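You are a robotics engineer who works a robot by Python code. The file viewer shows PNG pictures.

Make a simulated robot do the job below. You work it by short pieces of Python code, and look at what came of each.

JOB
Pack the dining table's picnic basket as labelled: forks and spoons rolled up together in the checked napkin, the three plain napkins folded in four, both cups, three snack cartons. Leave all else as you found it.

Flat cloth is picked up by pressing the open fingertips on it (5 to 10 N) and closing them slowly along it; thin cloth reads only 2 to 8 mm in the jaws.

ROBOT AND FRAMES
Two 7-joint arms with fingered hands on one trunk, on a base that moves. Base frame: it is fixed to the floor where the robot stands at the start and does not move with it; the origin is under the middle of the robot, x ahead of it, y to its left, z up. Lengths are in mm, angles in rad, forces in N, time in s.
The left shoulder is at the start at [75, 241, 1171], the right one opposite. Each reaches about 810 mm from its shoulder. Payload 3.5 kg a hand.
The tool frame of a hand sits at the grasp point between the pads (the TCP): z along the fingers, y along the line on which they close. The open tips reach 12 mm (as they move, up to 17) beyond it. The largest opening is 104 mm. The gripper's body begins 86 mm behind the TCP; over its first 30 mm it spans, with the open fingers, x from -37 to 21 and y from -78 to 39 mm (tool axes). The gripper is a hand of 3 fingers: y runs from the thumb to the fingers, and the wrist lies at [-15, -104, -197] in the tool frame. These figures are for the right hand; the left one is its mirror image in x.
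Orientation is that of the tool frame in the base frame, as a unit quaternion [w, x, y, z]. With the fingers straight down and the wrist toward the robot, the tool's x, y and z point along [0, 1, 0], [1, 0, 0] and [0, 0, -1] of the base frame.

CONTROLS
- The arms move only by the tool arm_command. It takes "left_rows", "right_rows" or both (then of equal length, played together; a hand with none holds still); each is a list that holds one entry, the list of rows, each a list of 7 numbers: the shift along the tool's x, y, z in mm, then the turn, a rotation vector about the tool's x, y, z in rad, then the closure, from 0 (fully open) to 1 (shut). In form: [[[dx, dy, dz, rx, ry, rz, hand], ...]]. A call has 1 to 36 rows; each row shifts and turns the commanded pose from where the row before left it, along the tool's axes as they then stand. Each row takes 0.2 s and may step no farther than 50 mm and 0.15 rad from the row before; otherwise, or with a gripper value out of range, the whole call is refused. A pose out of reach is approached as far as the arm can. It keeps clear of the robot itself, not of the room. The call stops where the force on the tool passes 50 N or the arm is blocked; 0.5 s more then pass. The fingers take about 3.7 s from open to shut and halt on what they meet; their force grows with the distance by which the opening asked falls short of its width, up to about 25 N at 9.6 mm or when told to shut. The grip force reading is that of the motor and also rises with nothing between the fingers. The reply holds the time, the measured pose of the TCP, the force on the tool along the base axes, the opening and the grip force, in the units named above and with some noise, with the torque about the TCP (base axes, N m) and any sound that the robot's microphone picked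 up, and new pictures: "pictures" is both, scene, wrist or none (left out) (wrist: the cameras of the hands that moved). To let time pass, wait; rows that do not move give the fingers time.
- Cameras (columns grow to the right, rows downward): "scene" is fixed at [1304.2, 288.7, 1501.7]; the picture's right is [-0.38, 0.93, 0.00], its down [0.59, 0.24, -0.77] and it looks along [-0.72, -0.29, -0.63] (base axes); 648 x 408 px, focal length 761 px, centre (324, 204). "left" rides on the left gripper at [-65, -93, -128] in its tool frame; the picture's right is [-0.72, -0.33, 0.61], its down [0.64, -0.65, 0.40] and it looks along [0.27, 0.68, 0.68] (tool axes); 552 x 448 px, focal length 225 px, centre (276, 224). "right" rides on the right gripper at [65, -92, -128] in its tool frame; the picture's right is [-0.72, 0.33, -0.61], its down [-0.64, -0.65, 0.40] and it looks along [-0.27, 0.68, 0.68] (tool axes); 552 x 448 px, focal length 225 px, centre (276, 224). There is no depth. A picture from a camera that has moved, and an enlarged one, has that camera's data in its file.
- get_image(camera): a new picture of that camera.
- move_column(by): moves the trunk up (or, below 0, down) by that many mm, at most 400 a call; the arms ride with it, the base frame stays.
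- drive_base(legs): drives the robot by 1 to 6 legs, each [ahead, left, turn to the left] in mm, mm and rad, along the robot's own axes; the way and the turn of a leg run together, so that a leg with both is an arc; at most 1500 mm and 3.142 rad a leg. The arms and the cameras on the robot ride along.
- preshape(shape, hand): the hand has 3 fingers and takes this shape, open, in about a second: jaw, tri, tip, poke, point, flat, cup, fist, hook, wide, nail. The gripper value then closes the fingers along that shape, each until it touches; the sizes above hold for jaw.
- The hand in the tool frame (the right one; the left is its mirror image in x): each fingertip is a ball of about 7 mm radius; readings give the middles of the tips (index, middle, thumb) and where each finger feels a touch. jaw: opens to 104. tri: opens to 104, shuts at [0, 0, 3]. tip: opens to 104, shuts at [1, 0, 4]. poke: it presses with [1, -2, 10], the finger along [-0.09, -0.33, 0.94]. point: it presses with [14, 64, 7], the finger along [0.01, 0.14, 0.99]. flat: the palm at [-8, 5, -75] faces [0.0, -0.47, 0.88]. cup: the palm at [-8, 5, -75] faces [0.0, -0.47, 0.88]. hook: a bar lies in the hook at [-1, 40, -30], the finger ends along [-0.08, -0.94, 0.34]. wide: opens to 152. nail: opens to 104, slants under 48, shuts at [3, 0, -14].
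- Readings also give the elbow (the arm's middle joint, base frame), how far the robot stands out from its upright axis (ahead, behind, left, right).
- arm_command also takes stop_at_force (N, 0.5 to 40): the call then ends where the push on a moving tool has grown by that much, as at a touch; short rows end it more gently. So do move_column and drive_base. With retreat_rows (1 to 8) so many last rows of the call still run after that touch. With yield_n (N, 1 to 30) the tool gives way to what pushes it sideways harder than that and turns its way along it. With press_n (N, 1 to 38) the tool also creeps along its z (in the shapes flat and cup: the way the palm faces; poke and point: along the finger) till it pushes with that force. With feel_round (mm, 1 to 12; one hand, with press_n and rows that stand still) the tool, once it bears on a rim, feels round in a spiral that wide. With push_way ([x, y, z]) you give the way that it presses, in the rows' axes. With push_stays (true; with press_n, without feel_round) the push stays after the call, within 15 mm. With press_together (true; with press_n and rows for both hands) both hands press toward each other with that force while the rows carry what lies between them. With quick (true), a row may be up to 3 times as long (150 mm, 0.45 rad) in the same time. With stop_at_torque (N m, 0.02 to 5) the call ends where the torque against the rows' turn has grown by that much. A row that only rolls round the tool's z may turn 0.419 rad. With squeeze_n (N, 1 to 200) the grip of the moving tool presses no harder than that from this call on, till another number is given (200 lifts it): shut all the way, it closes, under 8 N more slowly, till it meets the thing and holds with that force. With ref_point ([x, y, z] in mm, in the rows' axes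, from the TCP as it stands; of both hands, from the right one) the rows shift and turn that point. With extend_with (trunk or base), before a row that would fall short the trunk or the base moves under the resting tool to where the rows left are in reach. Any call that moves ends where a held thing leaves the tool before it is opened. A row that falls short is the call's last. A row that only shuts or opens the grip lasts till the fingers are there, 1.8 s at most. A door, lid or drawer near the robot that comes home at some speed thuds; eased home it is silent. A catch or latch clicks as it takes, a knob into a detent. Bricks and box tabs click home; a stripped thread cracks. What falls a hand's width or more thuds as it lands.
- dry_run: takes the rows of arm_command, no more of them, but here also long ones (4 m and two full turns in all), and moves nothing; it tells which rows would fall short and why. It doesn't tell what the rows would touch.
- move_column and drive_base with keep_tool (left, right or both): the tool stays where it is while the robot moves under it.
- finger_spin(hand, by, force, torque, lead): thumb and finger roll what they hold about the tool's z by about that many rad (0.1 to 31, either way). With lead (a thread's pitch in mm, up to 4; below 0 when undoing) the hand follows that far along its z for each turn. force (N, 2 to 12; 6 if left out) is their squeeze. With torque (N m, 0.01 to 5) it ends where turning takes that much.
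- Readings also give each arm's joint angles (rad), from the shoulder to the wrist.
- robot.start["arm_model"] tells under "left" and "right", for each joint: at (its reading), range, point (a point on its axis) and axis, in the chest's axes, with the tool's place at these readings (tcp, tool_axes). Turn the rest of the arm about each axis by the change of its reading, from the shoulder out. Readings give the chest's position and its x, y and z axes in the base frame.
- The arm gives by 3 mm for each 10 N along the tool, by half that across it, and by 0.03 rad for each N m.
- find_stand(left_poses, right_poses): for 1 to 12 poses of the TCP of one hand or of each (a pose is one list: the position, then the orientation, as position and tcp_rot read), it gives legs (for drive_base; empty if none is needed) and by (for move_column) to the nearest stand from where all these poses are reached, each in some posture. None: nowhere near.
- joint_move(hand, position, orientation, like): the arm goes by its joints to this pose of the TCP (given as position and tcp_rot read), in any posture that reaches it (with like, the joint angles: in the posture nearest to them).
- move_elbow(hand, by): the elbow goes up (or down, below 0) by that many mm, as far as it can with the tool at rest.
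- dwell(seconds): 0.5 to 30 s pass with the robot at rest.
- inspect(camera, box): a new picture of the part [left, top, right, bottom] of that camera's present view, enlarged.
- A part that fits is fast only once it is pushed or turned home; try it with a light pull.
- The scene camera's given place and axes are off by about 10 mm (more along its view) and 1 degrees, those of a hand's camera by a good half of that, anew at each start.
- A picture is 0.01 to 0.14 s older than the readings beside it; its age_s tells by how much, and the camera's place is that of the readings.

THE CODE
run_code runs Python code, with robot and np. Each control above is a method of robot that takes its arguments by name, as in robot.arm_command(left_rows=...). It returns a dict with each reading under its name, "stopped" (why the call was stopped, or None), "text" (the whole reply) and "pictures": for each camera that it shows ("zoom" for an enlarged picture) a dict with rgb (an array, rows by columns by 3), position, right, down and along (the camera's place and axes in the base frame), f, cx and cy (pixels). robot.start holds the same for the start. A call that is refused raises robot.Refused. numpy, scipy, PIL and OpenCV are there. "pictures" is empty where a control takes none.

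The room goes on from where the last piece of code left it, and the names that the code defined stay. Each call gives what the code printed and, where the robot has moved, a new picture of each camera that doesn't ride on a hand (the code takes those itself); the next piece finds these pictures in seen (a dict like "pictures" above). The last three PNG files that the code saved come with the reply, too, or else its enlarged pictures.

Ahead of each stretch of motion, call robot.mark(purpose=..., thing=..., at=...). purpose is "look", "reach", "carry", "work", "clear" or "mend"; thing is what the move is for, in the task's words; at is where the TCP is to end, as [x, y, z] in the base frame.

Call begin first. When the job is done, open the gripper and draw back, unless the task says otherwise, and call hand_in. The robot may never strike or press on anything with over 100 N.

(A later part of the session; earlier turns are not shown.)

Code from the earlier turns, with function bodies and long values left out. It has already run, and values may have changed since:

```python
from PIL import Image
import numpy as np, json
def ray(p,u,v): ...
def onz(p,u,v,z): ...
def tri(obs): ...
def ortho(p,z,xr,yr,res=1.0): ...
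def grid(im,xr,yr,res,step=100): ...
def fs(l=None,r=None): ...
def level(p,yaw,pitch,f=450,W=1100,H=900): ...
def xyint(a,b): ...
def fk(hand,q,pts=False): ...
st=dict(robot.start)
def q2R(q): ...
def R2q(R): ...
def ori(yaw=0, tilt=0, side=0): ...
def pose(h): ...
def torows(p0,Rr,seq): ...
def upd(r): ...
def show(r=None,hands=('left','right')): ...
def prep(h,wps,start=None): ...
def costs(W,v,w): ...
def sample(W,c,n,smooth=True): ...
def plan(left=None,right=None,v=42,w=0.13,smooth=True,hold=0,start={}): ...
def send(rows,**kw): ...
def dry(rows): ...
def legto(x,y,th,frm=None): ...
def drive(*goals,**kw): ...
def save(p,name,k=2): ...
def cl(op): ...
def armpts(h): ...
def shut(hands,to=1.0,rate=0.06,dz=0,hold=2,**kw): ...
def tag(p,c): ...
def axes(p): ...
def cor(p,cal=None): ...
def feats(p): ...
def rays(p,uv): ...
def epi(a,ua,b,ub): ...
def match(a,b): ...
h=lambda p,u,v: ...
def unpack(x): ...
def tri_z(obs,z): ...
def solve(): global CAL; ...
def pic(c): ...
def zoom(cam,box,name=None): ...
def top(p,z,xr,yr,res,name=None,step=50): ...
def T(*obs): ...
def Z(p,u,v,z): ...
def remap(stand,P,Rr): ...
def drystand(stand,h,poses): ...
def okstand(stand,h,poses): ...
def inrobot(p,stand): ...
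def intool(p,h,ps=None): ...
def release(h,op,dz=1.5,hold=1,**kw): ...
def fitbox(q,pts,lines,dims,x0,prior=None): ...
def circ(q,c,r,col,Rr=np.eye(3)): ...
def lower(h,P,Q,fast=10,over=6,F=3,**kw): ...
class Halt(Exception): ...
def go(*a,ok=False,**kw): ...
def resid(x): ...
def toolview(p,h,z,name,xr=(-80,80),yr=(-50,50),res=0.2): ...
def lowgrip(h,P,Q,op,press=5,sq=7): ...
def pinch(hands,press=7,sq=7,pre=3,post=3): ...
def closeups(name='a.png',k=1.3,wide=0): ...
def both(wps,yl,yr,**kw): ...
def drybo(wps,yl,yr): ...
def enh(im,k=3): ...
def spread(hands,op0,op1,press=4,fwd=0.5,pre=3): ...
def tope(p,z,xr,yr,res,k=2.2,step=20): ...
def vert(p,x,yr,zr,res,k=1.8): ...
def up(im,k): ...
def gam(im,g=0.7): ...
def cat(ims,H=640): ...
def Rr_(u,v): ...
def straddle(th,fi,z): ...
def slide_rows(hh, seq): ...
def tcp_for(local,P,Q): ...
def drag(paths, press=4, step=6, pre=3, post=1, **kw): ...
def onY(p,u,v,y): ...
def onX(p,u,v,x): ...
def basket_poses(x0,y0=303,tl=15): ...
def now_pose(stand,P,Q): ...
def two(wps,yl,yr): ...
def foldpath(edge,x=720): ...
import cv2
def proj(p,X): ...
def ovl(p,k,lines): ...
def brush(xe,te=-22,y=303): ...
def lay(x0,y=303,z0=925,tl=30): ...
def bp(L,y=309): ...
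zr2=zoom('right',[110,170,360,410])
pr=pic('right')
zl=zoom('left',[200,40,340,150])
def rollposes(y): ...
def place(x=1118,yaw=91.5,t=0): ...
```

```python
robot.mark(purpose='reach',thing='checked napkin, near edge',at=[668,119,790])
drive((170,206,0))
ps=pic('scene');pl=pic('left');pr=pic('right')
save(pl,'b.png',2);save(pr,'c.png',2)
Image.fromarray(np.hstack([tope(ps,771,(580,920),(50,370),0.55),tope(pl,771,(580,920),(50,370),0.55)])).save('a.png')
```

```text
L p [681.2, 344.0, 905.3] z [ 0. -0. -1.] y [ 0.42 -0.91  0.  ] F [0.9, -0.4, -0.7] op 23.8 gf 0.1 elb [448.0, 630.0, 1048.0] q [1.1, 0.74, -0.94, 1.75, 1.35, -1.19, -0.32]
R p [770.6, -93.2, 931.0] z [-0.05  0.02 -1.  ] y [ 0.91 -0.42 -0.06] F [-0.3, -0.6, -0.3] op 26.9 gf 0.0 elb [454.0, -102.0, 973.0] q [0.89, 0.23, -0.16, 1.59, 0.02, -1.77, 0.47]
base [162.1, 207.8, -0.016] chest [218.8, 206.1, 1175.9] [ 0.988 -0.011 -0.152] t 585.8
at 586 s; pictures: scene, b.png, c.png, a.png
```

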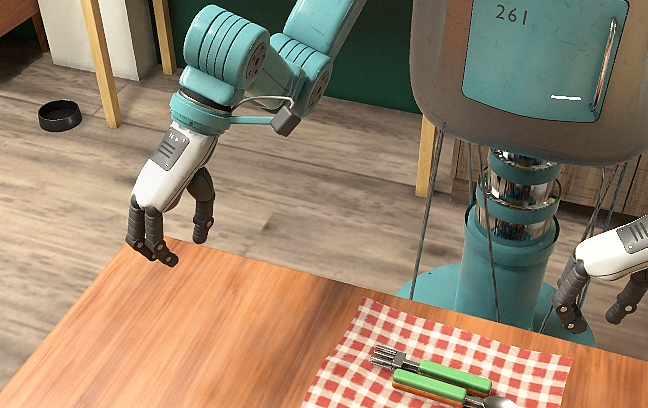

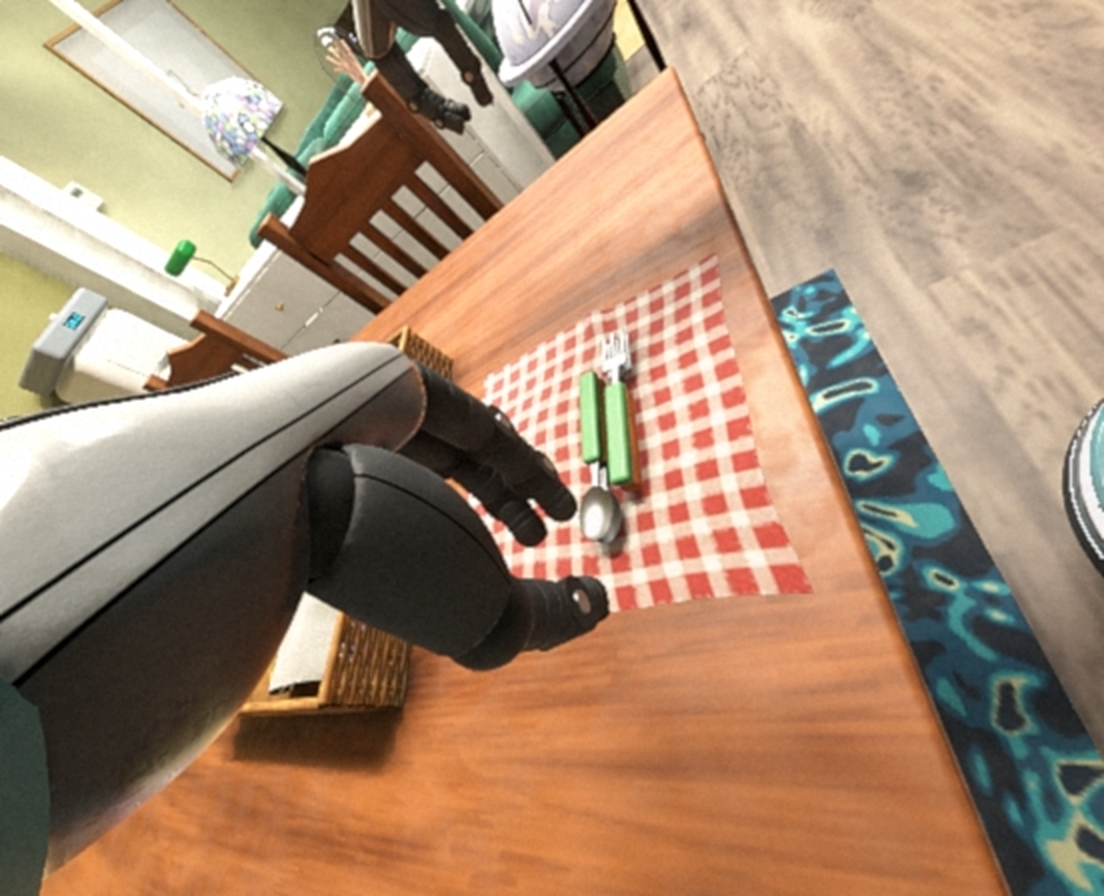

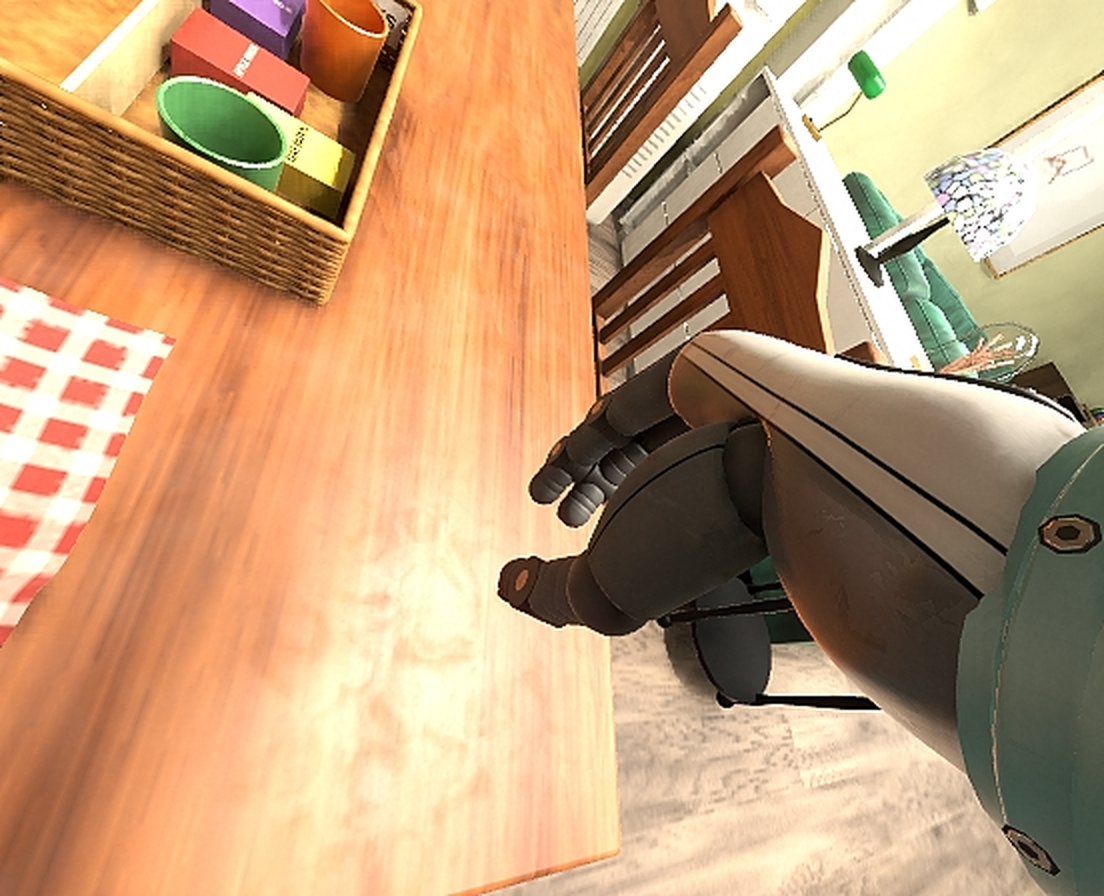

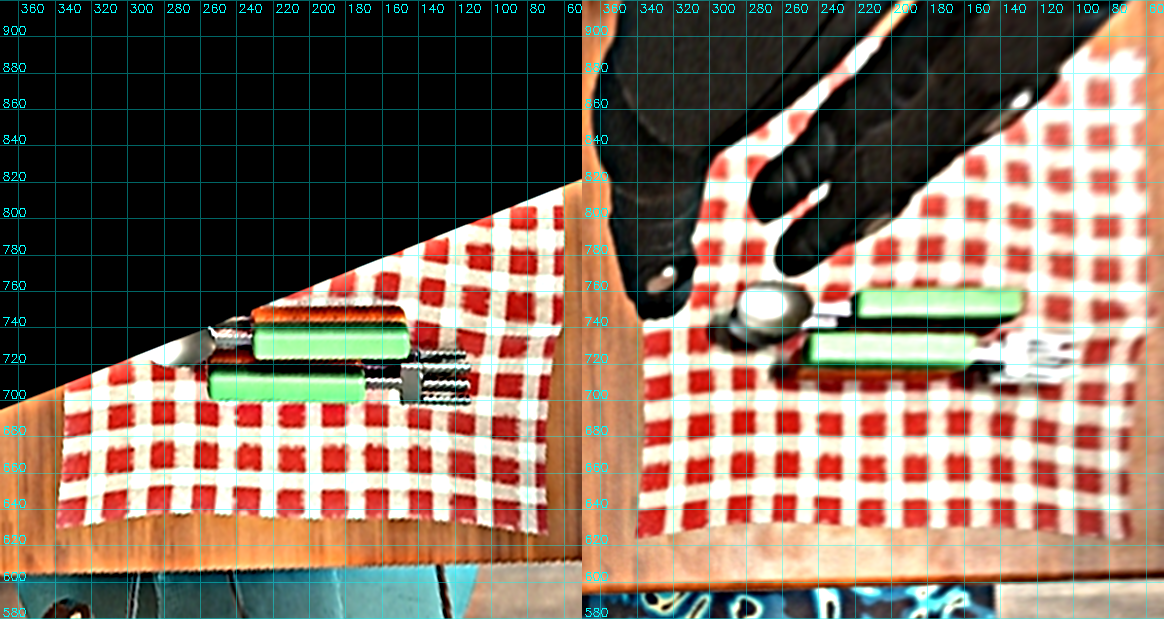

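```python
def onplane(p,O,U,V,ur,vr,res):
    us=np.arange(ur[0],ur[1],res);vs=np.arange(vr[0],vr[1],res)
    UU,VV=np.meshgrid(us,vs);X=O+UU[...,None]*U+VV[...,None]*V
    uv=proj(cor(p),X).astype(np.float32)
    im=cv2.remap(p['rgb'],uv[...,0]-0.5,uv[...,1]-0.5,cv2.INTER_CUBIC)
    im=np.ascontiguousarray(im)
    for u in range(int(np.ceil(ur[0]/10))*10,int(ur[1]),10):
        c=int((u-ur[0])/res);cv2.line(im,(c,0),(c,im.shape[0]),(0,255,255) if u%50 else (255,0,0),1)
        if u%20==0: cv2.putText(im,str(u),(c+2,12),0,0.4,(0,0,255))
    for v in range(int(np.ceil(vr[0]/10))*10,int(vr[1]),10):
        c=int((v-vr[0])/res);cv2.line(im,(0,c),(im.shape[1],c),(0,255,255) if v%50 else (255,0,0),1)
        if v%20==0: cv2.putText(im,str(v),(2,c-2),0,0.4,(0,0,255))
    return im
p,Rr=pose('right')
zl=zoom('left',[160,0,270,80]);zs=zoom('scene',[110,130,240,280])
Image.fromarray(np.hstack([onplane(zl,p,Rr[:,1],Rr[:,2],(-80,80),(-100,25),0.25),onplane(zs,p,Rr[:,1],Rr[:,2],(-80,80),(-100,25),0.25)])).save('a.png')
p,Rr=pose('left');zs2=zoom('scene',[540,200,648,350])
Image.fromarray(onplane(zs2,p,Rr[:,1],Rr[:,2],(-80,80),(-100,25),0.25)).save('b.png')
```

```text
at 586 s; pictures: a.png, b.png
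```

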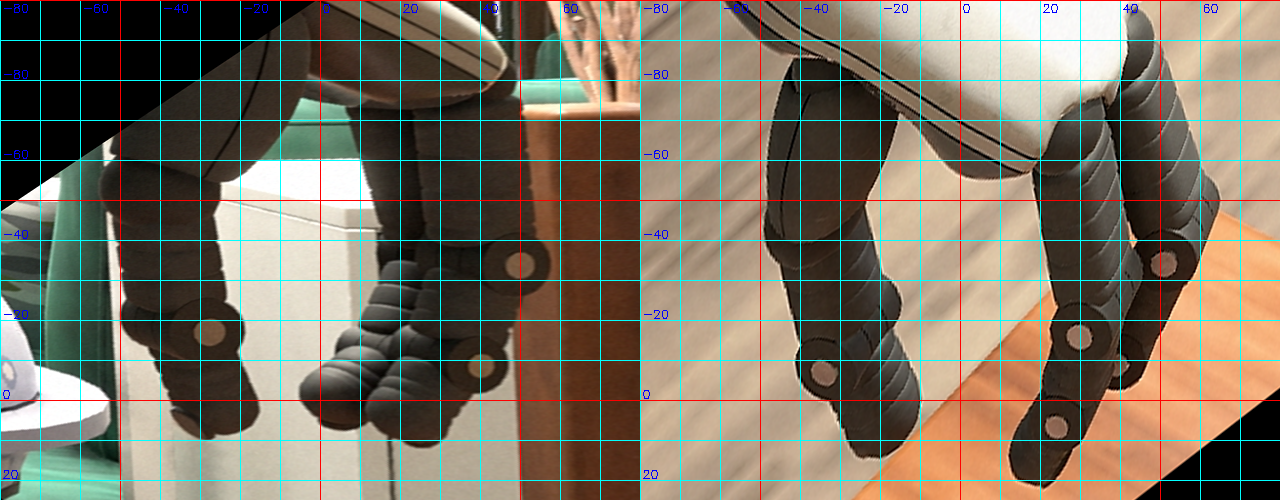

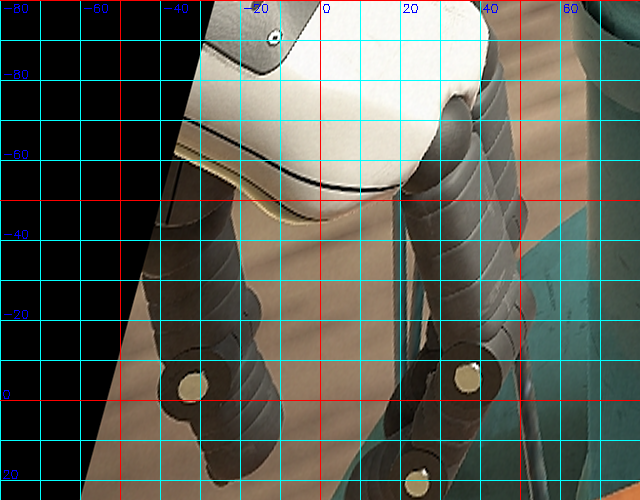

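```python
YL,YR=293,119
robot.mark(purpose='reach',thing='checked napkin, near flap',at=[672,YR,785])
r=go(left=[([674,YL+8,850],ori(-15,0),cl(14)),([672,YL,812],ori(0,0),cl(12)),([672,YL,787],ori(0,0),cl(12))],
     right=[([690,YR-30,865],ori(-6,0),cl(14)),([672,YR,815],ori(0,0),cl(12)),([672,YR,787],ori(0,0),cl(12))],v=30)
robot.mark(purpose='work',thing='checked napkin, slide its near edge over the table edge',at=[630,YR,783])
r=drag({'left':[(-46,0)],'right':[(-42,0)]},press=4,step=6,pre=4,post=1)
ps=pic('scene');pl=pic('left');pr=pic('right')
zs=zoom('scene',[330,240,630,408]);save(zs,'a.png',1.7)
save(pl,'b.png',1.6);save(pr,'c.png',1.6)
```

```text
* left joints allow a turn about the tool's z of : [2.793, -1.222]
 * right joints allow a turn about the tool's z of : [1.222, -2.618]
L p [672.3, 293.2, 786.8] z [-0.  0. -1.] y [ 1.   -0.01 -0.  ] F [1.1, -0.5, -0.1] op 12.6 gf 0.1 elb [426.0, 548.0, 955.0] q [0.8, 0.43, -1.07, 1.82, 0.21, -1.45, 1.08]
R p [673.3, 118.6, 787.2] z [-0.  0. -1.] y [ 1. -0. -0.] F [0.6, 0.4, -0.6] op 14.3 gf 0.0 elb [373.0, -81.0, 907.0] q [0.56, 0.21, -0.72, 1.8, 0.0, -1.47, 0.74]
base [161.7, 207.7, -0.016] chest [218.8, 206.1, 1176.0] [ 0.988 -0.012 -0.153] t 589.3
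 * left_touch : [None, None, [-3.3, -13.1, 10.9]]
 * left joints allow a turn about the tool's z of : [4.014, -1.047]
 * right joints allow a turn about the tool's z of : [1.047, -3.84]
L p [627.7, 293.5, 781.0] z [ 0.  0. -1.] y [ 1. -0.  0.] F [3.2, 0.0, 5.6] op 10.2 gf 0.6 elb [403.0, 559.0, 943.0] q [0.71, 0.47, -1.09, 1.97, 0.13, -1.51, 1.14]
R p [631.8, 119.1, 782.0] z [ 0.  0. -1.] y [ 1. -0.  0.] F [1.1, -0.2, 4.3] op 8.8 gf 0.2 elb [343.0, -90.0, 895.0] q [0.45, 0.24, -0.74, 1.94, -0.06, -1.51, 0.78]
base [161.7, 207.7, -0.016] chest [218.3, 206.1, 1176.0] [ 0.988 -0.012 -0.152] t 592.5
None
at 592 s; pictures: scene, a.png, b.png, c.png
```

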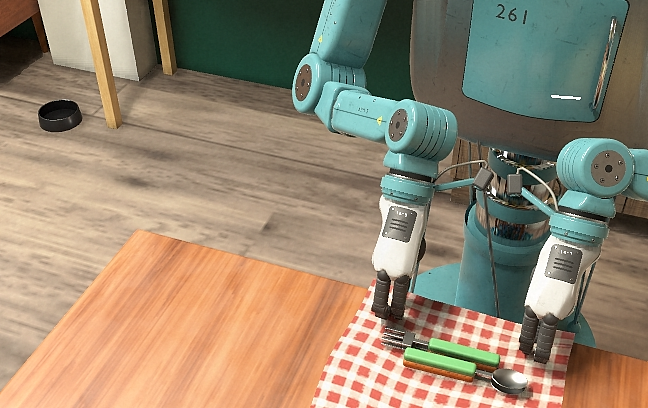

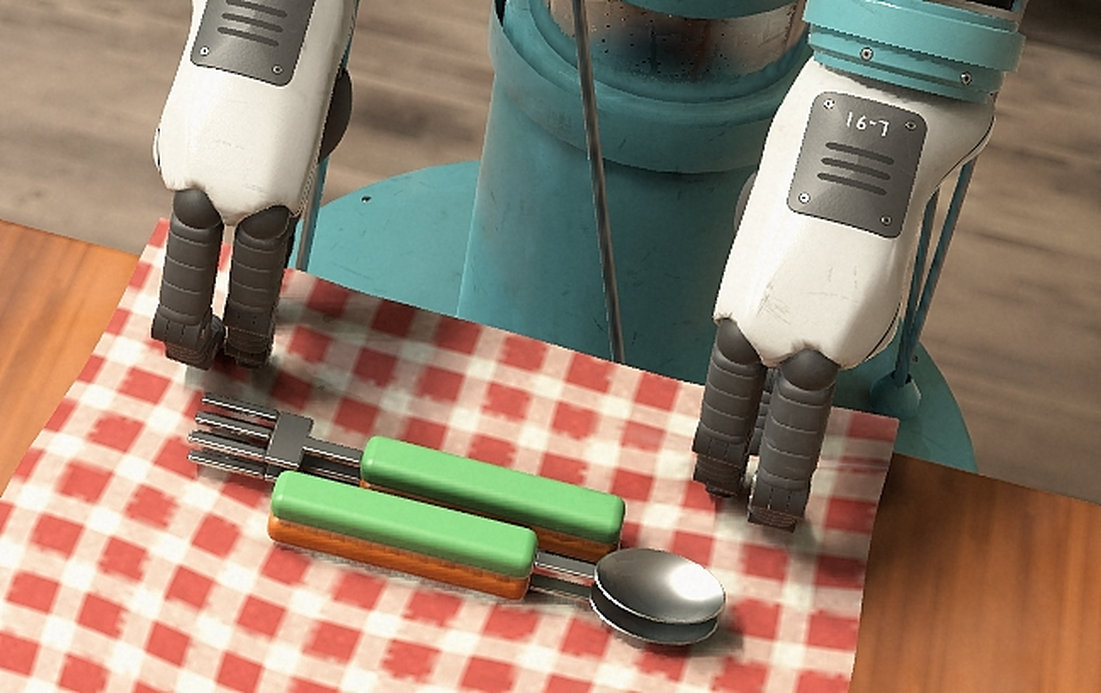

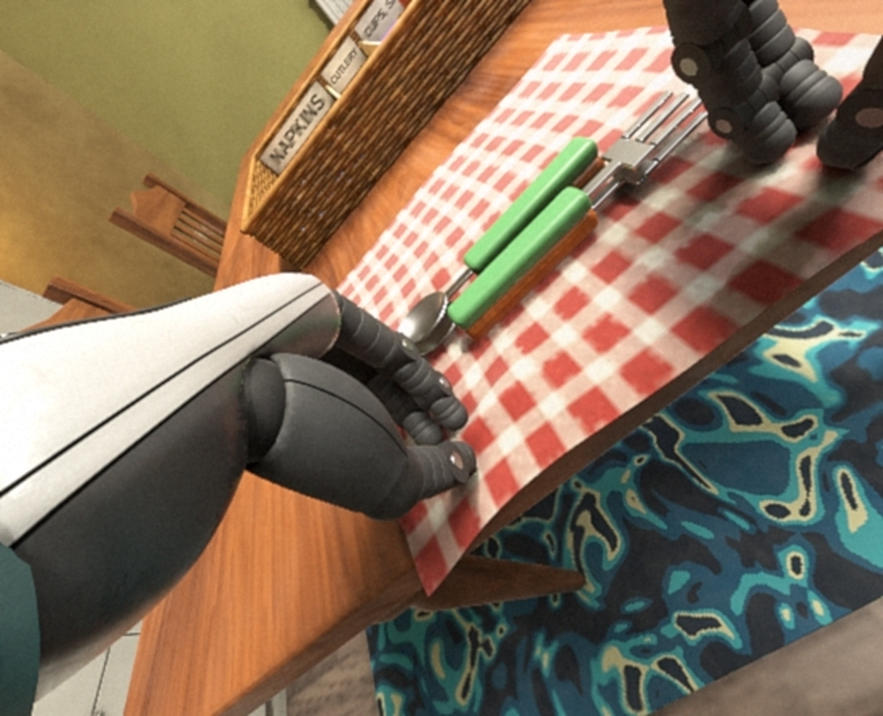

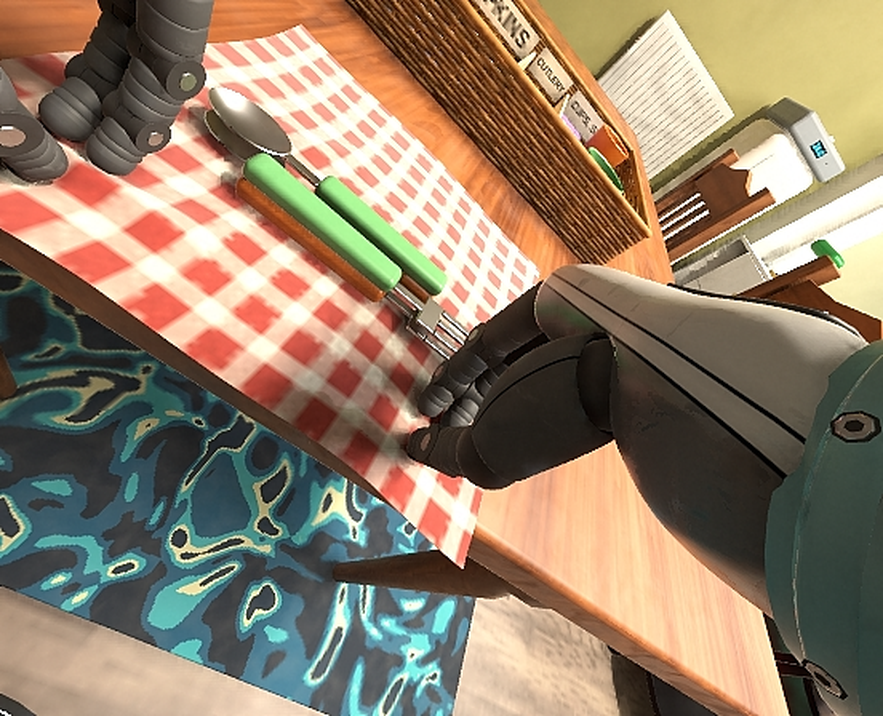

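```python
print('R corner',T((zs,163/1.7,219/1.7),(pr,463/1.6,567/1.6)))
print('L corner',T((zs,897/1.7,419/1.7),(pl,429/1.6,595/1.6)))
for nm,p_,pts,kk in [('L',pl,[(560,470),(700,365),(860,250)],1.6),('R',pr,[(10,235),(180,365),(380,485)],1.6),('S',zs,[(290,268),(500,330),(700,385)],1.7)]:
    print(nm,[Z(p_,u/kk,v/kk,769).tolist() for u,v in pts])
Image.fromarray(np.hstack([tope(pr,790,(600,760),(90,320),0.4),tope(pl,790,(600,760),(90,320),0.4)])).save('a.png')
Image.fromarray(np.hstack([tope(pr,770,(560,900),(50,370),0.55),tope(pl,770,(560,900),(50,370),0.55)])).save('b.png')
Image.fromarray(tope(zs,790,(600,760),(90,320),0.3)).save('c.png')
```

```text
R corner (array([588.5,  71.2, 769.8]), [0.4, 0.4])
L corner (array([582.9, 336.4, 765.9]), [1.7, 1.7])
L [[592.6, 258.9, 769.0], [594.3, 197.2, 769.0], [594.7, 142.5, 769.0]]
R [[595.9, 277.1, 769.0], [592.2, 214.7, 769.0], [598.0, 124.9, 769.0]]
S [[594.9, 122.0, 769.0], [596.8, 199.5, 769.0], [596.7, 269.7, 769.0]]
at 592 s; pictures: a.png, b.png, c.png
```

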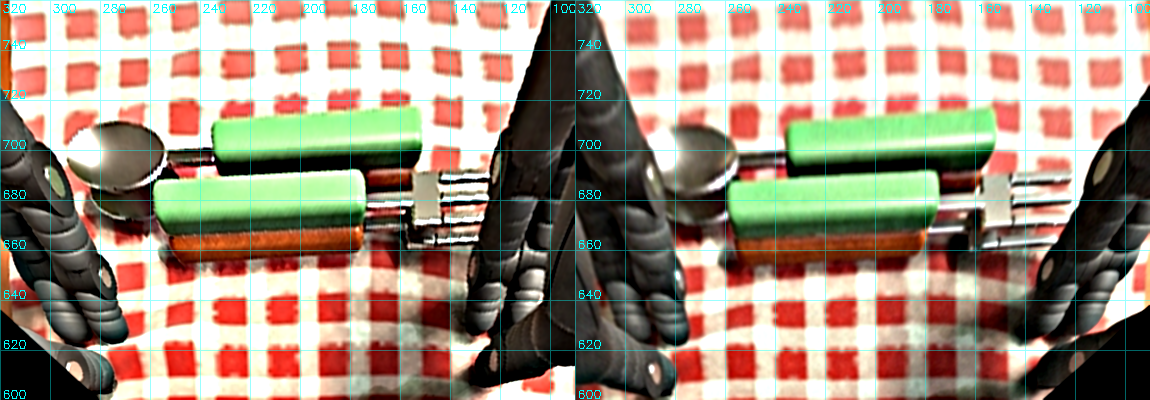

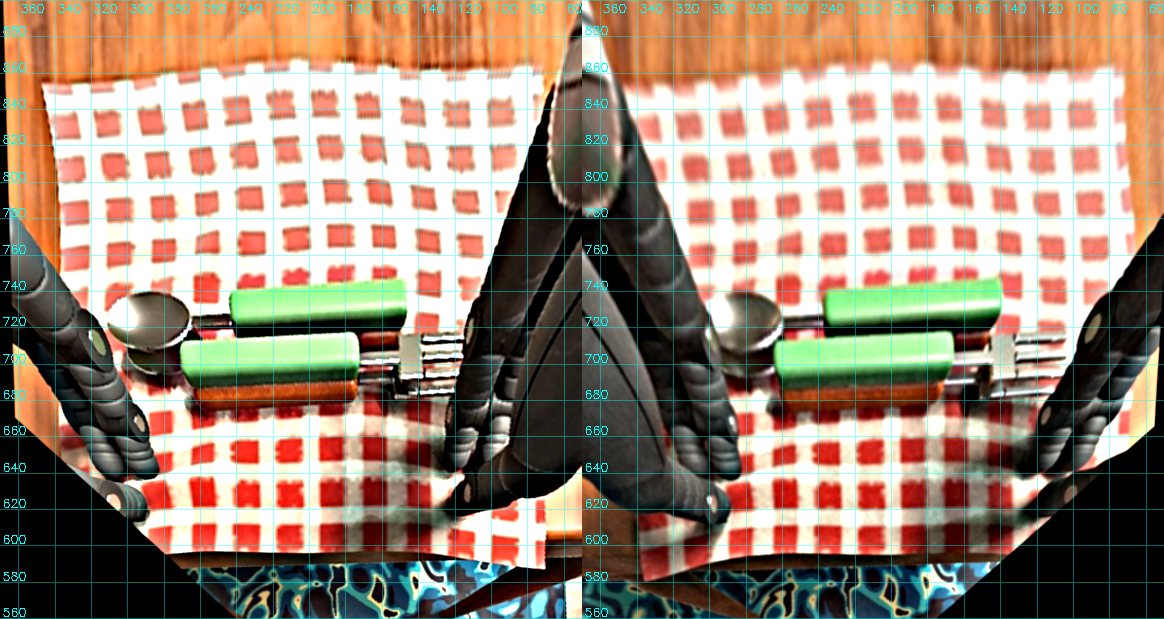

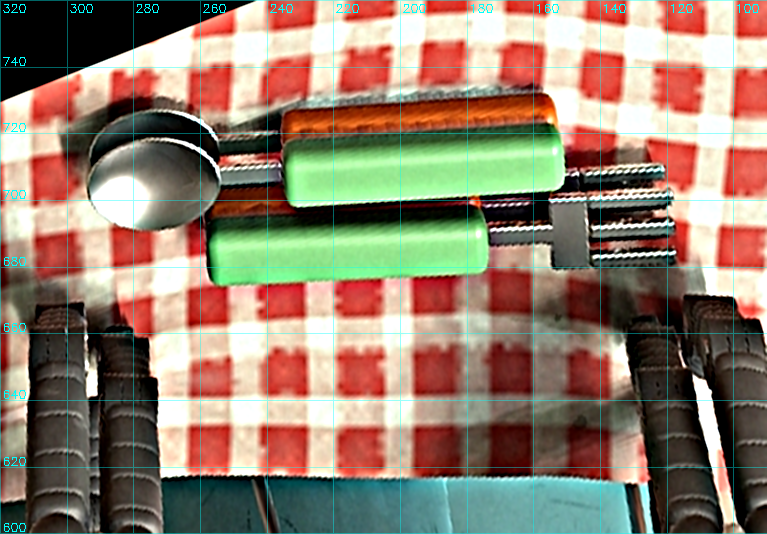

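```python
r=drag({'left':[(-9,0)],'right':[(-9,0)]},press=4,step=4.5,pre=1,post=1)
ER,EL=605,601.5
robot.mark(purpose='reach',thing='checked napkin, overhanging near edge',at=[ER-10,YR,776])
def twoe(wps,g=True):
    return dict(left=[([EL+dx,YL,z],ori(0,t),cl(op)) for dx,z,t,op in wps],right=[([ER+dx,YR,z],ori(0,t),cl(op)) for dx,z,t,op in wps])
r=go(**twoe([(17,800,2,14),(-2,820,18,22),(-34,812,42,30),(-39,786,59,32)]),v=22)
ps=pic('scene');pl=pic('left');pr=pic('right')
zs=zoom('scene',[330,240,630,408]);save(zs,'a.png',1.5)
zr2=zoom('right',[170,190,330,320]);zl=zoom('left',[222,190,382,320])
def edgegrid(x,y0,y1): return [([x,y0,z],[x,y1,z],(255,0,0) if z==770 else (0,255,255)) for z in (760,770,780,790)]+[([x,y,760],[x,y,790],(255,255,0)) for y in range(y0,y1+1,20)]
Image.fromarray(ovl(zr2,1.5,edgegrid(586,79,179))).save('b.png');Image.fromarray(ovl(zl,1.5,edgegrid(583,233,333))).save('c.png')
```

```text
* left joints allow a turn about the tool's z of : [4.014, -1.047]
 * right joints allow a turn about the tool's z of : [1.047, -4.014]
L p [618.4, 293.1, 781.5] z [ 0. -0. -1.] y [ 1.   -0.01  0.  ] F [2.1, -0.5, 3.0] op 8.5 gf 0.0 elb [399.0, 561.0, 941.0] q [0.7, 0.48, -1.1, 2.0, 0.12, -1.53, 1.15]
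R p [623.0, 119.1, 782.0] z [ 0.  0. -1.] y [ 1.   -0.01  0.  ] F [1.6, -0.2, 3.8] op 8.8 gf 1.0 elb [337.0, -92.0, 893.0] q [0.43, 0.25, -0.75, 1.97, -0.07, -1.52, 0.78]
base [161.7, 207.7, -0.016] chest [218.6, 206.1, 1176.0] [ 0.988 -0.012 -0.152] t 593.6
None
 * left joints allow a turn about the tool's z of : [4.712, -1.92]
 * right joints allow a turn about the tool's z of : [1.222, -4.712]
L p [561.6, 292.7, 784.4] z [ 0.86  0.   -0.52] y [ 0.52 -0.    0.86] F [3.1, -6.8, -2.0] op 32.3 gf 0.2 elb [312.0, 565.0, 903.0] q [0.4, 0.5, -1.56, 1.77, -1.42, -1.53, 1.87]
R p [565.6, 118.7, 784.2] z [ 0.86 -0.   -0.51] y [0.51 0.01 0.86] F [0.5, 0.4, -2.9] op 32.0 gf 0.0 elb [224.0, -134.0, 887.0] q [0.07, 0.42, -1.11, 1.76, -1.68, -1.15, 1.86]
base [161.6, 207.7, -0.016] chest [218.6, 206.1, 1176.1] [ 0.988 -0.012 -0.152] t 596.3
at 596 s; pictures: scene, a.png, b.png, c.png
```

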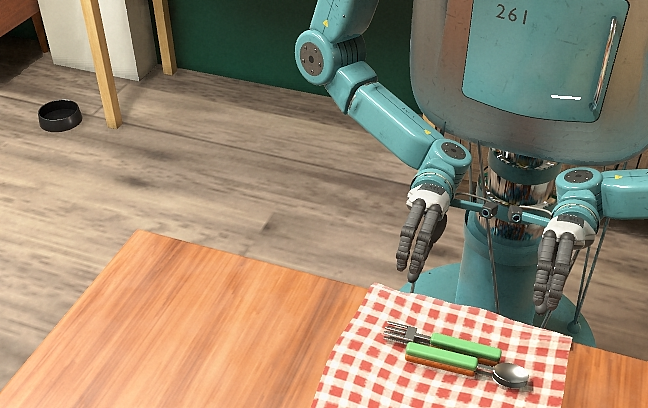

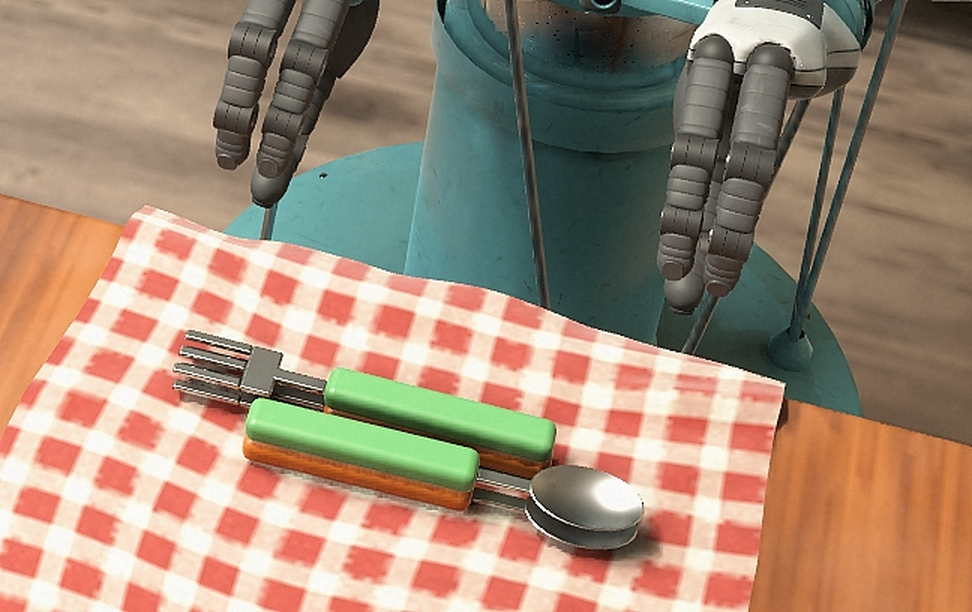

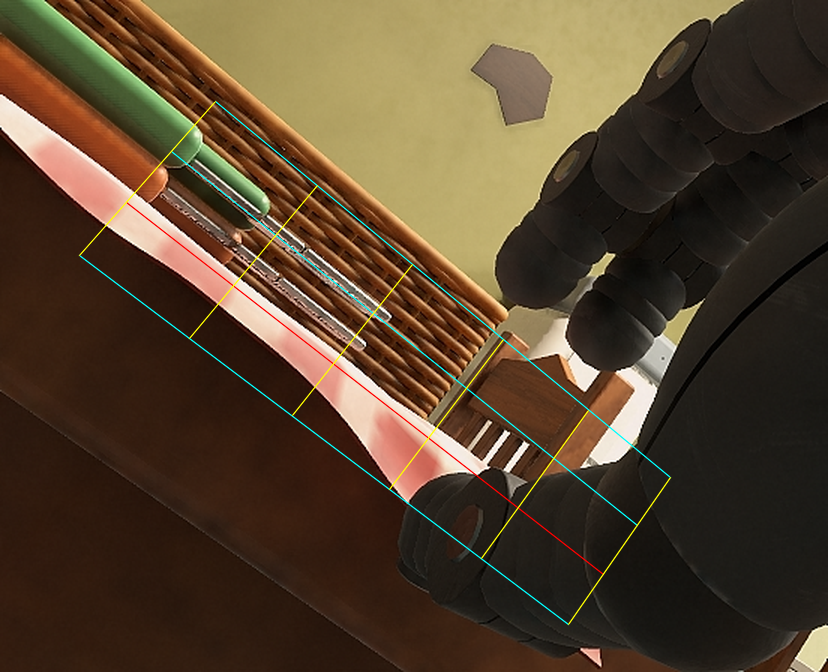

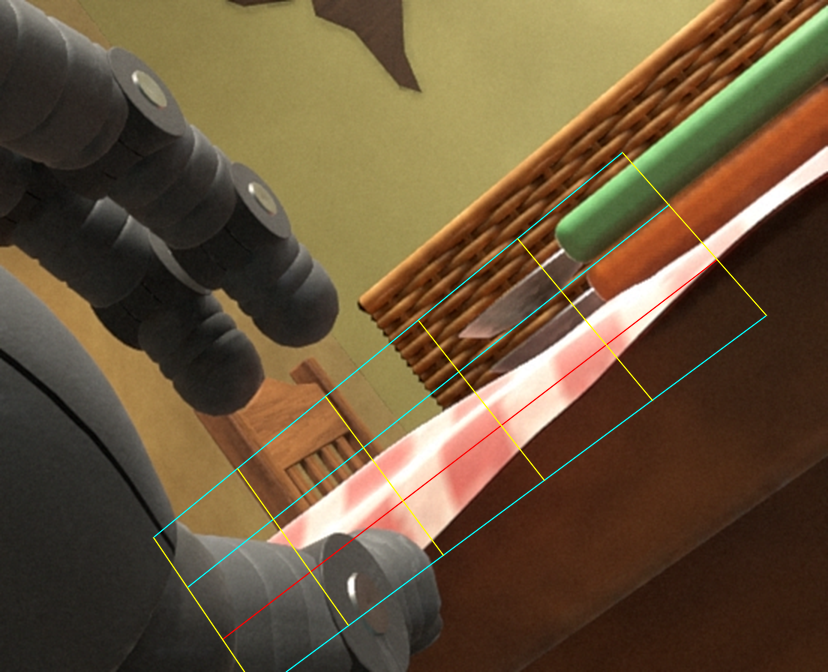

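```python
zs=zoom('scene',[440,110,648,300]);save(zs,'a.png',1.7)
pr=pic('right');pl=pic('left');save(pr,'b.png',1.6);save(pl,'c.png',1.6)
print(st['left_ft_torque'],st['right_ft_torque'],st.get('left_touch'))
m=robot.start['arm_model']['left'];print(m if len(str(m))<1500 else str(m)[:1500])
```

```text
[-0.02, -0.29, 0.98] [0.0, -0.43, -0.07] [None, None, [-3.3, -13.1, 10.9]]
{'at': [1.50692, 0.81315, -1.20445, 2.30558, 0.94928, -1.71514, 1.33867], 'range': [[-1.15192, 2.96706], [-0.40143, 2.56563], [-2.56563, 2.56563], [0.03491, 2.51327], [-2.86234, 2.86234], [-2.00713, 2.00713], [-3.00197, 3.00197]], 'point': [[20.0, 173.5, 0.0], [20.0, 240.5, 0.0], [82.1, 306.2, -4.0], [246.9, 441.2, -4.2], [280.3, 358.5, 24.3], [291.6, 176.2, 74.0], [331.0, 176.4, 35.6]], 'axis': [[0.0, -1.0, 0.0], [0.0639, 0.0, 0.998], [-0.6858, -0.7265, 0.0439], [0.2001, -0.2461, -0.9484], [-0.0595, 0.9631, -0.2625], [-0.6786, -0.2319, -0.6969], [-0.7159, -0.0033, 0.6982]], 'slides': [False, False, False, False, False, False, False], 'tcp': [424.8, 161.8, -105.2], 'tool_axes': [[-0.0037, 1.0, 0.001], [0.9884, 0.0035, 0.1515], [0.1515, 0.0015, -0.9885]]}
at 596 s; pictures: a.png, b.png, c.png
```

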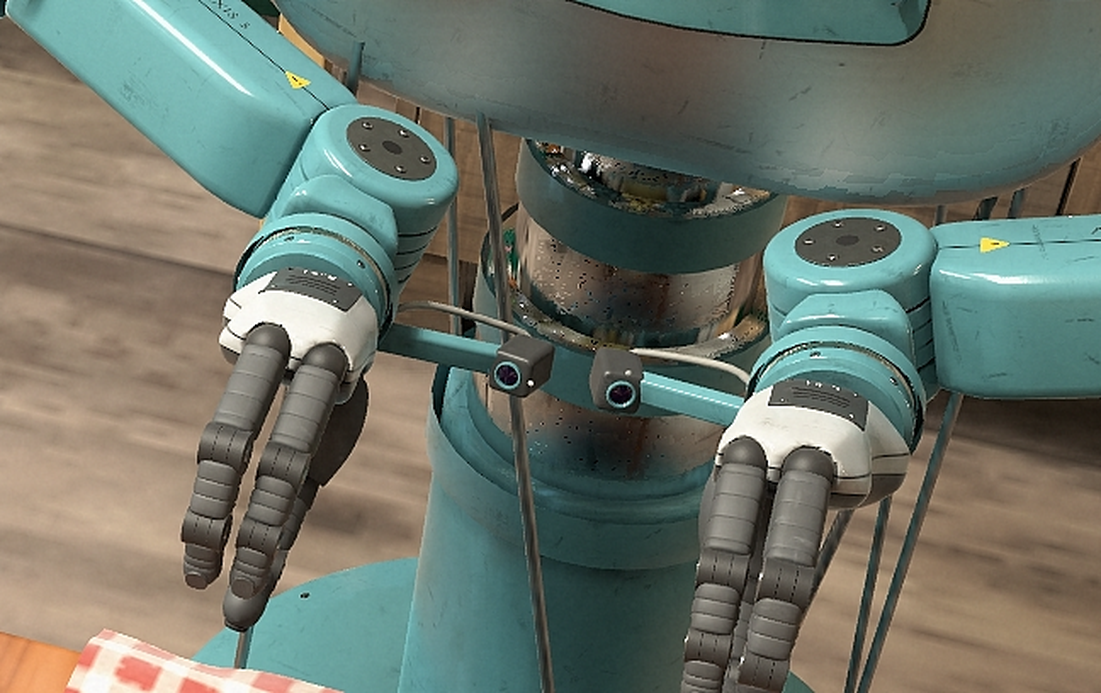

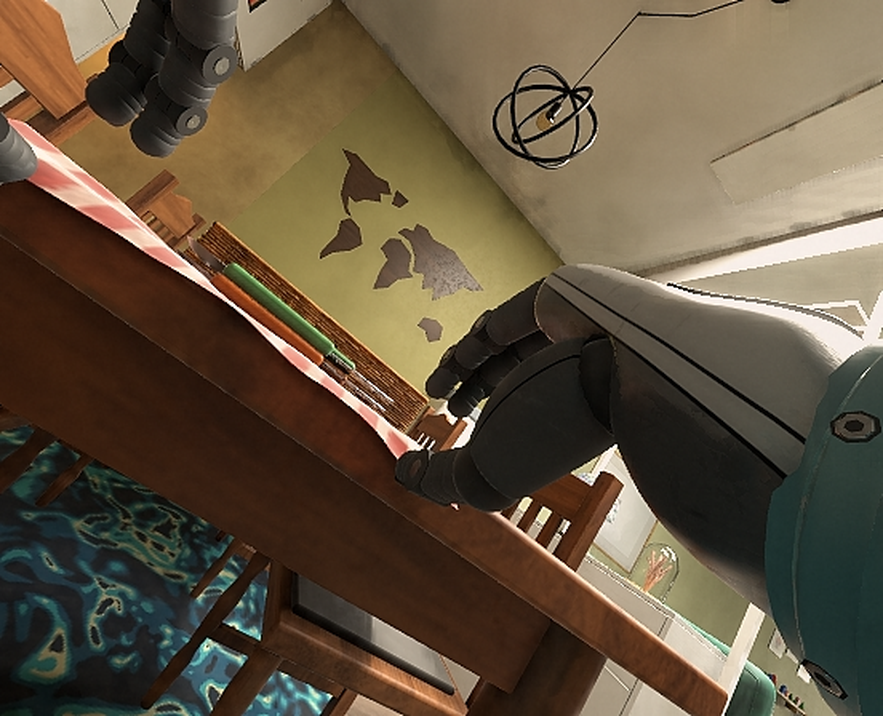

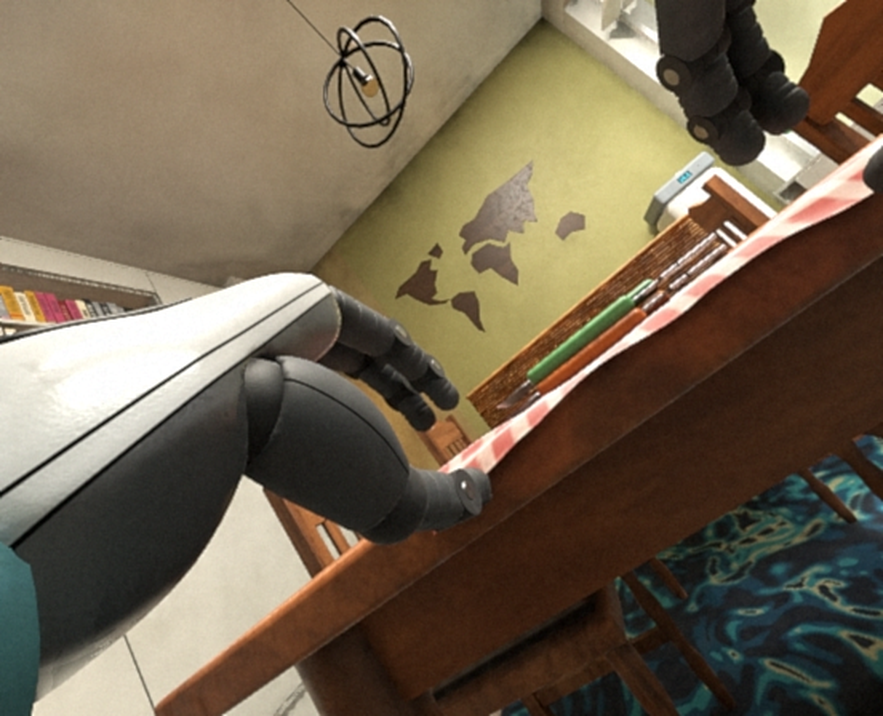

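```python
r=go(**twoe([(-26,770,58,34),(-7,770,58,33)]),v=10,stop_at_force=7,ok=True)
zs=zoom('scene',[330,240,630,408]);save(zs,'a.png',1.5)
zr2=zoom('right',[190,200,330,320]);zl=zoom('left',[222,200,362,320])
save(zr2,'b.png',1.4);save(zl,'c.png',1.4)
```

```text
* left joints allow a turn about the tool's z of : [4.887, -1.92]
 * right joints allow a turn about the tool's z of : [1.047, -4.887]
L p [594.9, 293.6, 769.4] z [ 0.85  0.   -0.53] y [0.53 0.01 0.85] F [2.8, -6.5, -1.9] op 34.0 gf 0.0 elb [324.0, 557.0, 904.1] q [0.44, 0.47, -1.52, 1.67, -1.37, -1.46, 1.93]
R p [597.9, 118.9, 769.8] z [ 0.85  0.   -0.53] y [ 0.53 -0.    0.85] F [-0.3, 1.0, -2.7] op 34.0 gf 0.0 elb [243.0, -124.0, 884.0] q [0.14, 0.38, -1.08, 1.66, -1.63, -1.1, 1.9]
base [161.7, 207.7, -0.016] chest [218.7, 206.1, 1176.1] [ 0.988 -0.012 -0.152] t 598.5
at 598 s; pictures: scene, a.png, b.png, c.png
```

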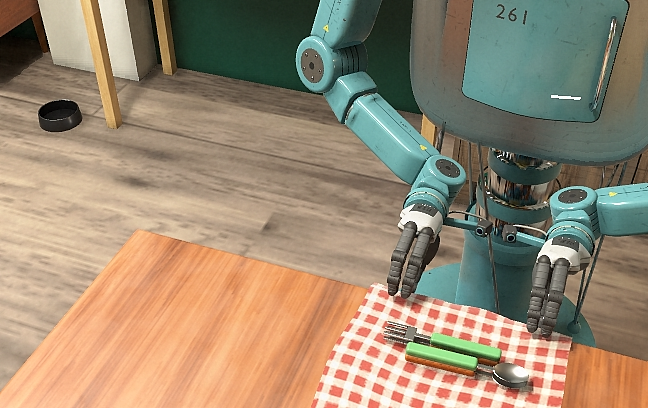

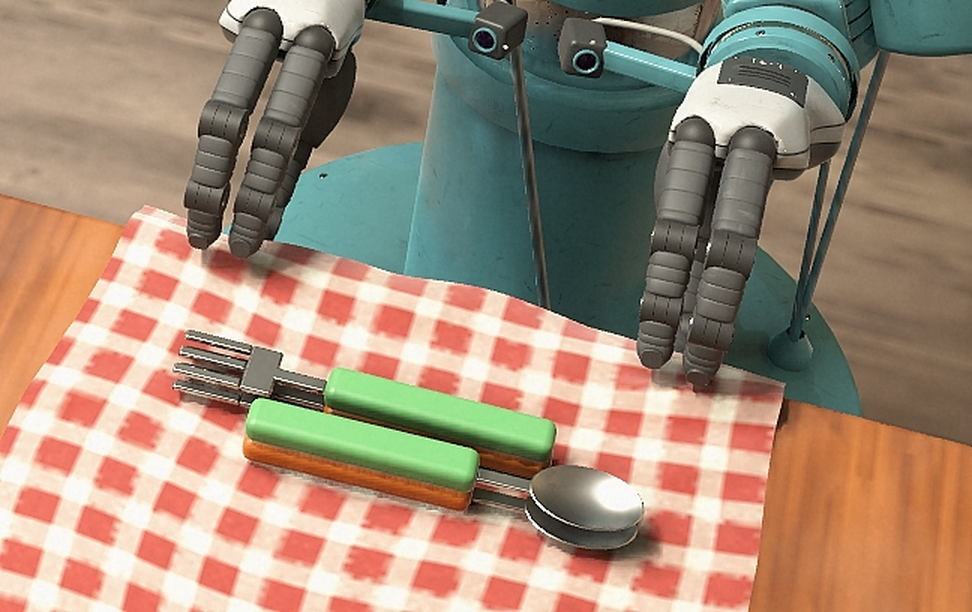

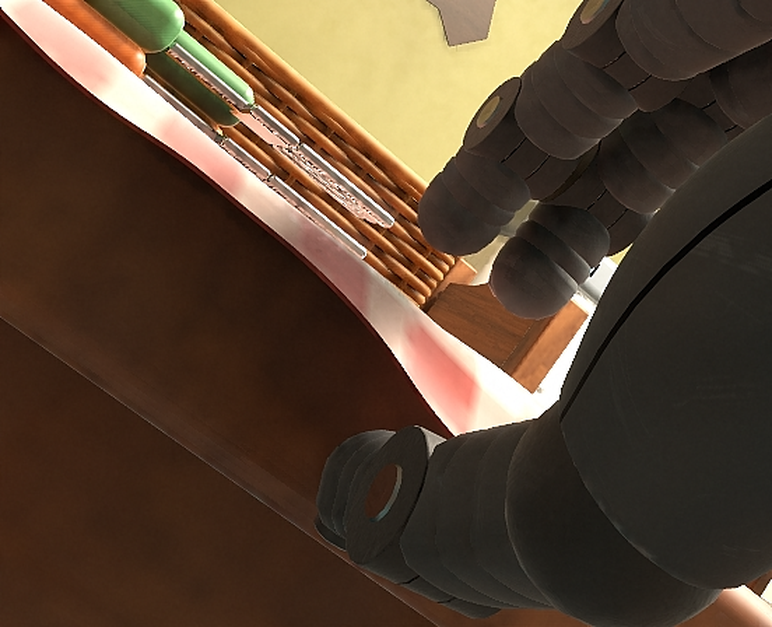

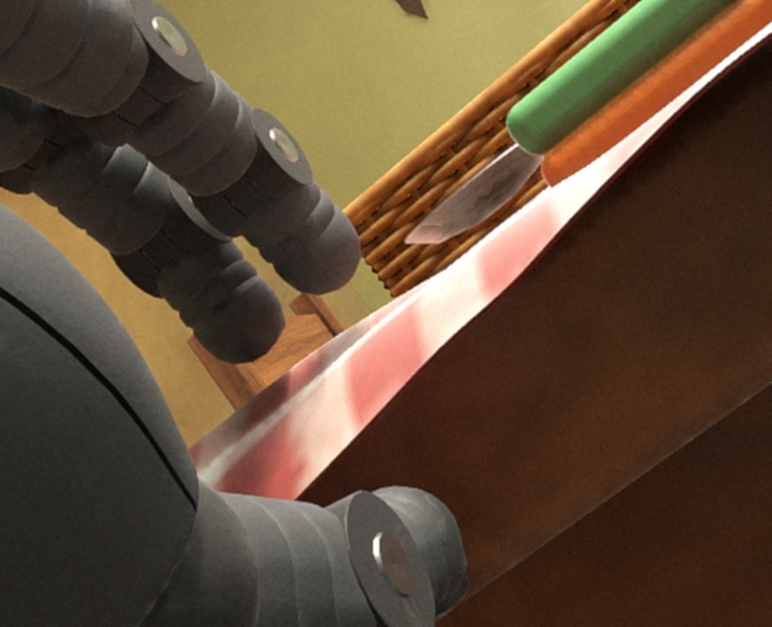

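```python
rows={}
for hh,E,Y in (('left',EL,YL),('right',ER,YR)):
    p,Rr=pose(hh)
    seq=[(np.array([E-7.5,Y,771.5]),ori(0,58),cl(26)),(np.array([E-8.5,Y,773.5]),ori(0,58),cl(19)),(np.array([E-9.5,Y,775.5]),ori(0,58),cl(13)),(np.array([E-10,Y,777]),ori(0,58),cl(13)),(np.array([E-10,Y,777]),ori(0,58),1.0),(np.array([E-10,Y,777]),ori(0,58),1.0)]
    rows[hh]=torows(p,Rr,seq)
r=send(rows,squeeze_n=9);show(r)
zs=zoom('scene',[330,240,630,408]);save(zs,'a.png',1.5)
zr2=zoom('right',[190,200,330,320]);zl=zoom('left',[222,200,362,320])
save(zr2,'b.png',1.4);save(zl,'c.png',1.4)
print(T((zs,530/1.5,497/1.5),(pl,0,0)) if False else '')
```

```text
* left_mean force : [3.32, -6.71, 0.7]
 * right_mean force : [0.35, 0.39, -0.52]
 * left joints allow a turn about the tool's z of : [4.887, -1.92]
 * right joints allow a turn about the tool's z of : [1.047, -4.887]
L p [591.5, 292.7, 778.3] z [ 0.85 -0.   -0.53] y [ 0.53 -0.    0.85] F [3.3, -6.6, 0.7] op 0.0 gf 9.2 elb [324.0, 562.0, 905.0] q [0.44, 0.49, -1.52, 1.72, -1.37, -1.46, 1.89]
R p [594.7, 118.5, 777.3] z [ 0.85 -0.   -0.53] y [0.53 0.   0.85] F [0.0, -0.2, -1.2] op 0.0 gf 8.6 elb [240.0, -125.0, 884.0] q [0.13, 0.39, -1.08, 1.69, -1.64, -1.11, 1.88]
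base [161.7, 207.7, -0.016] chest [218.3, 206.1, 1176.1] [ 0.988 -0.012 -0.152] t 601.3
at 601 s; pictures: scene, a.png, b.png, c.png
```

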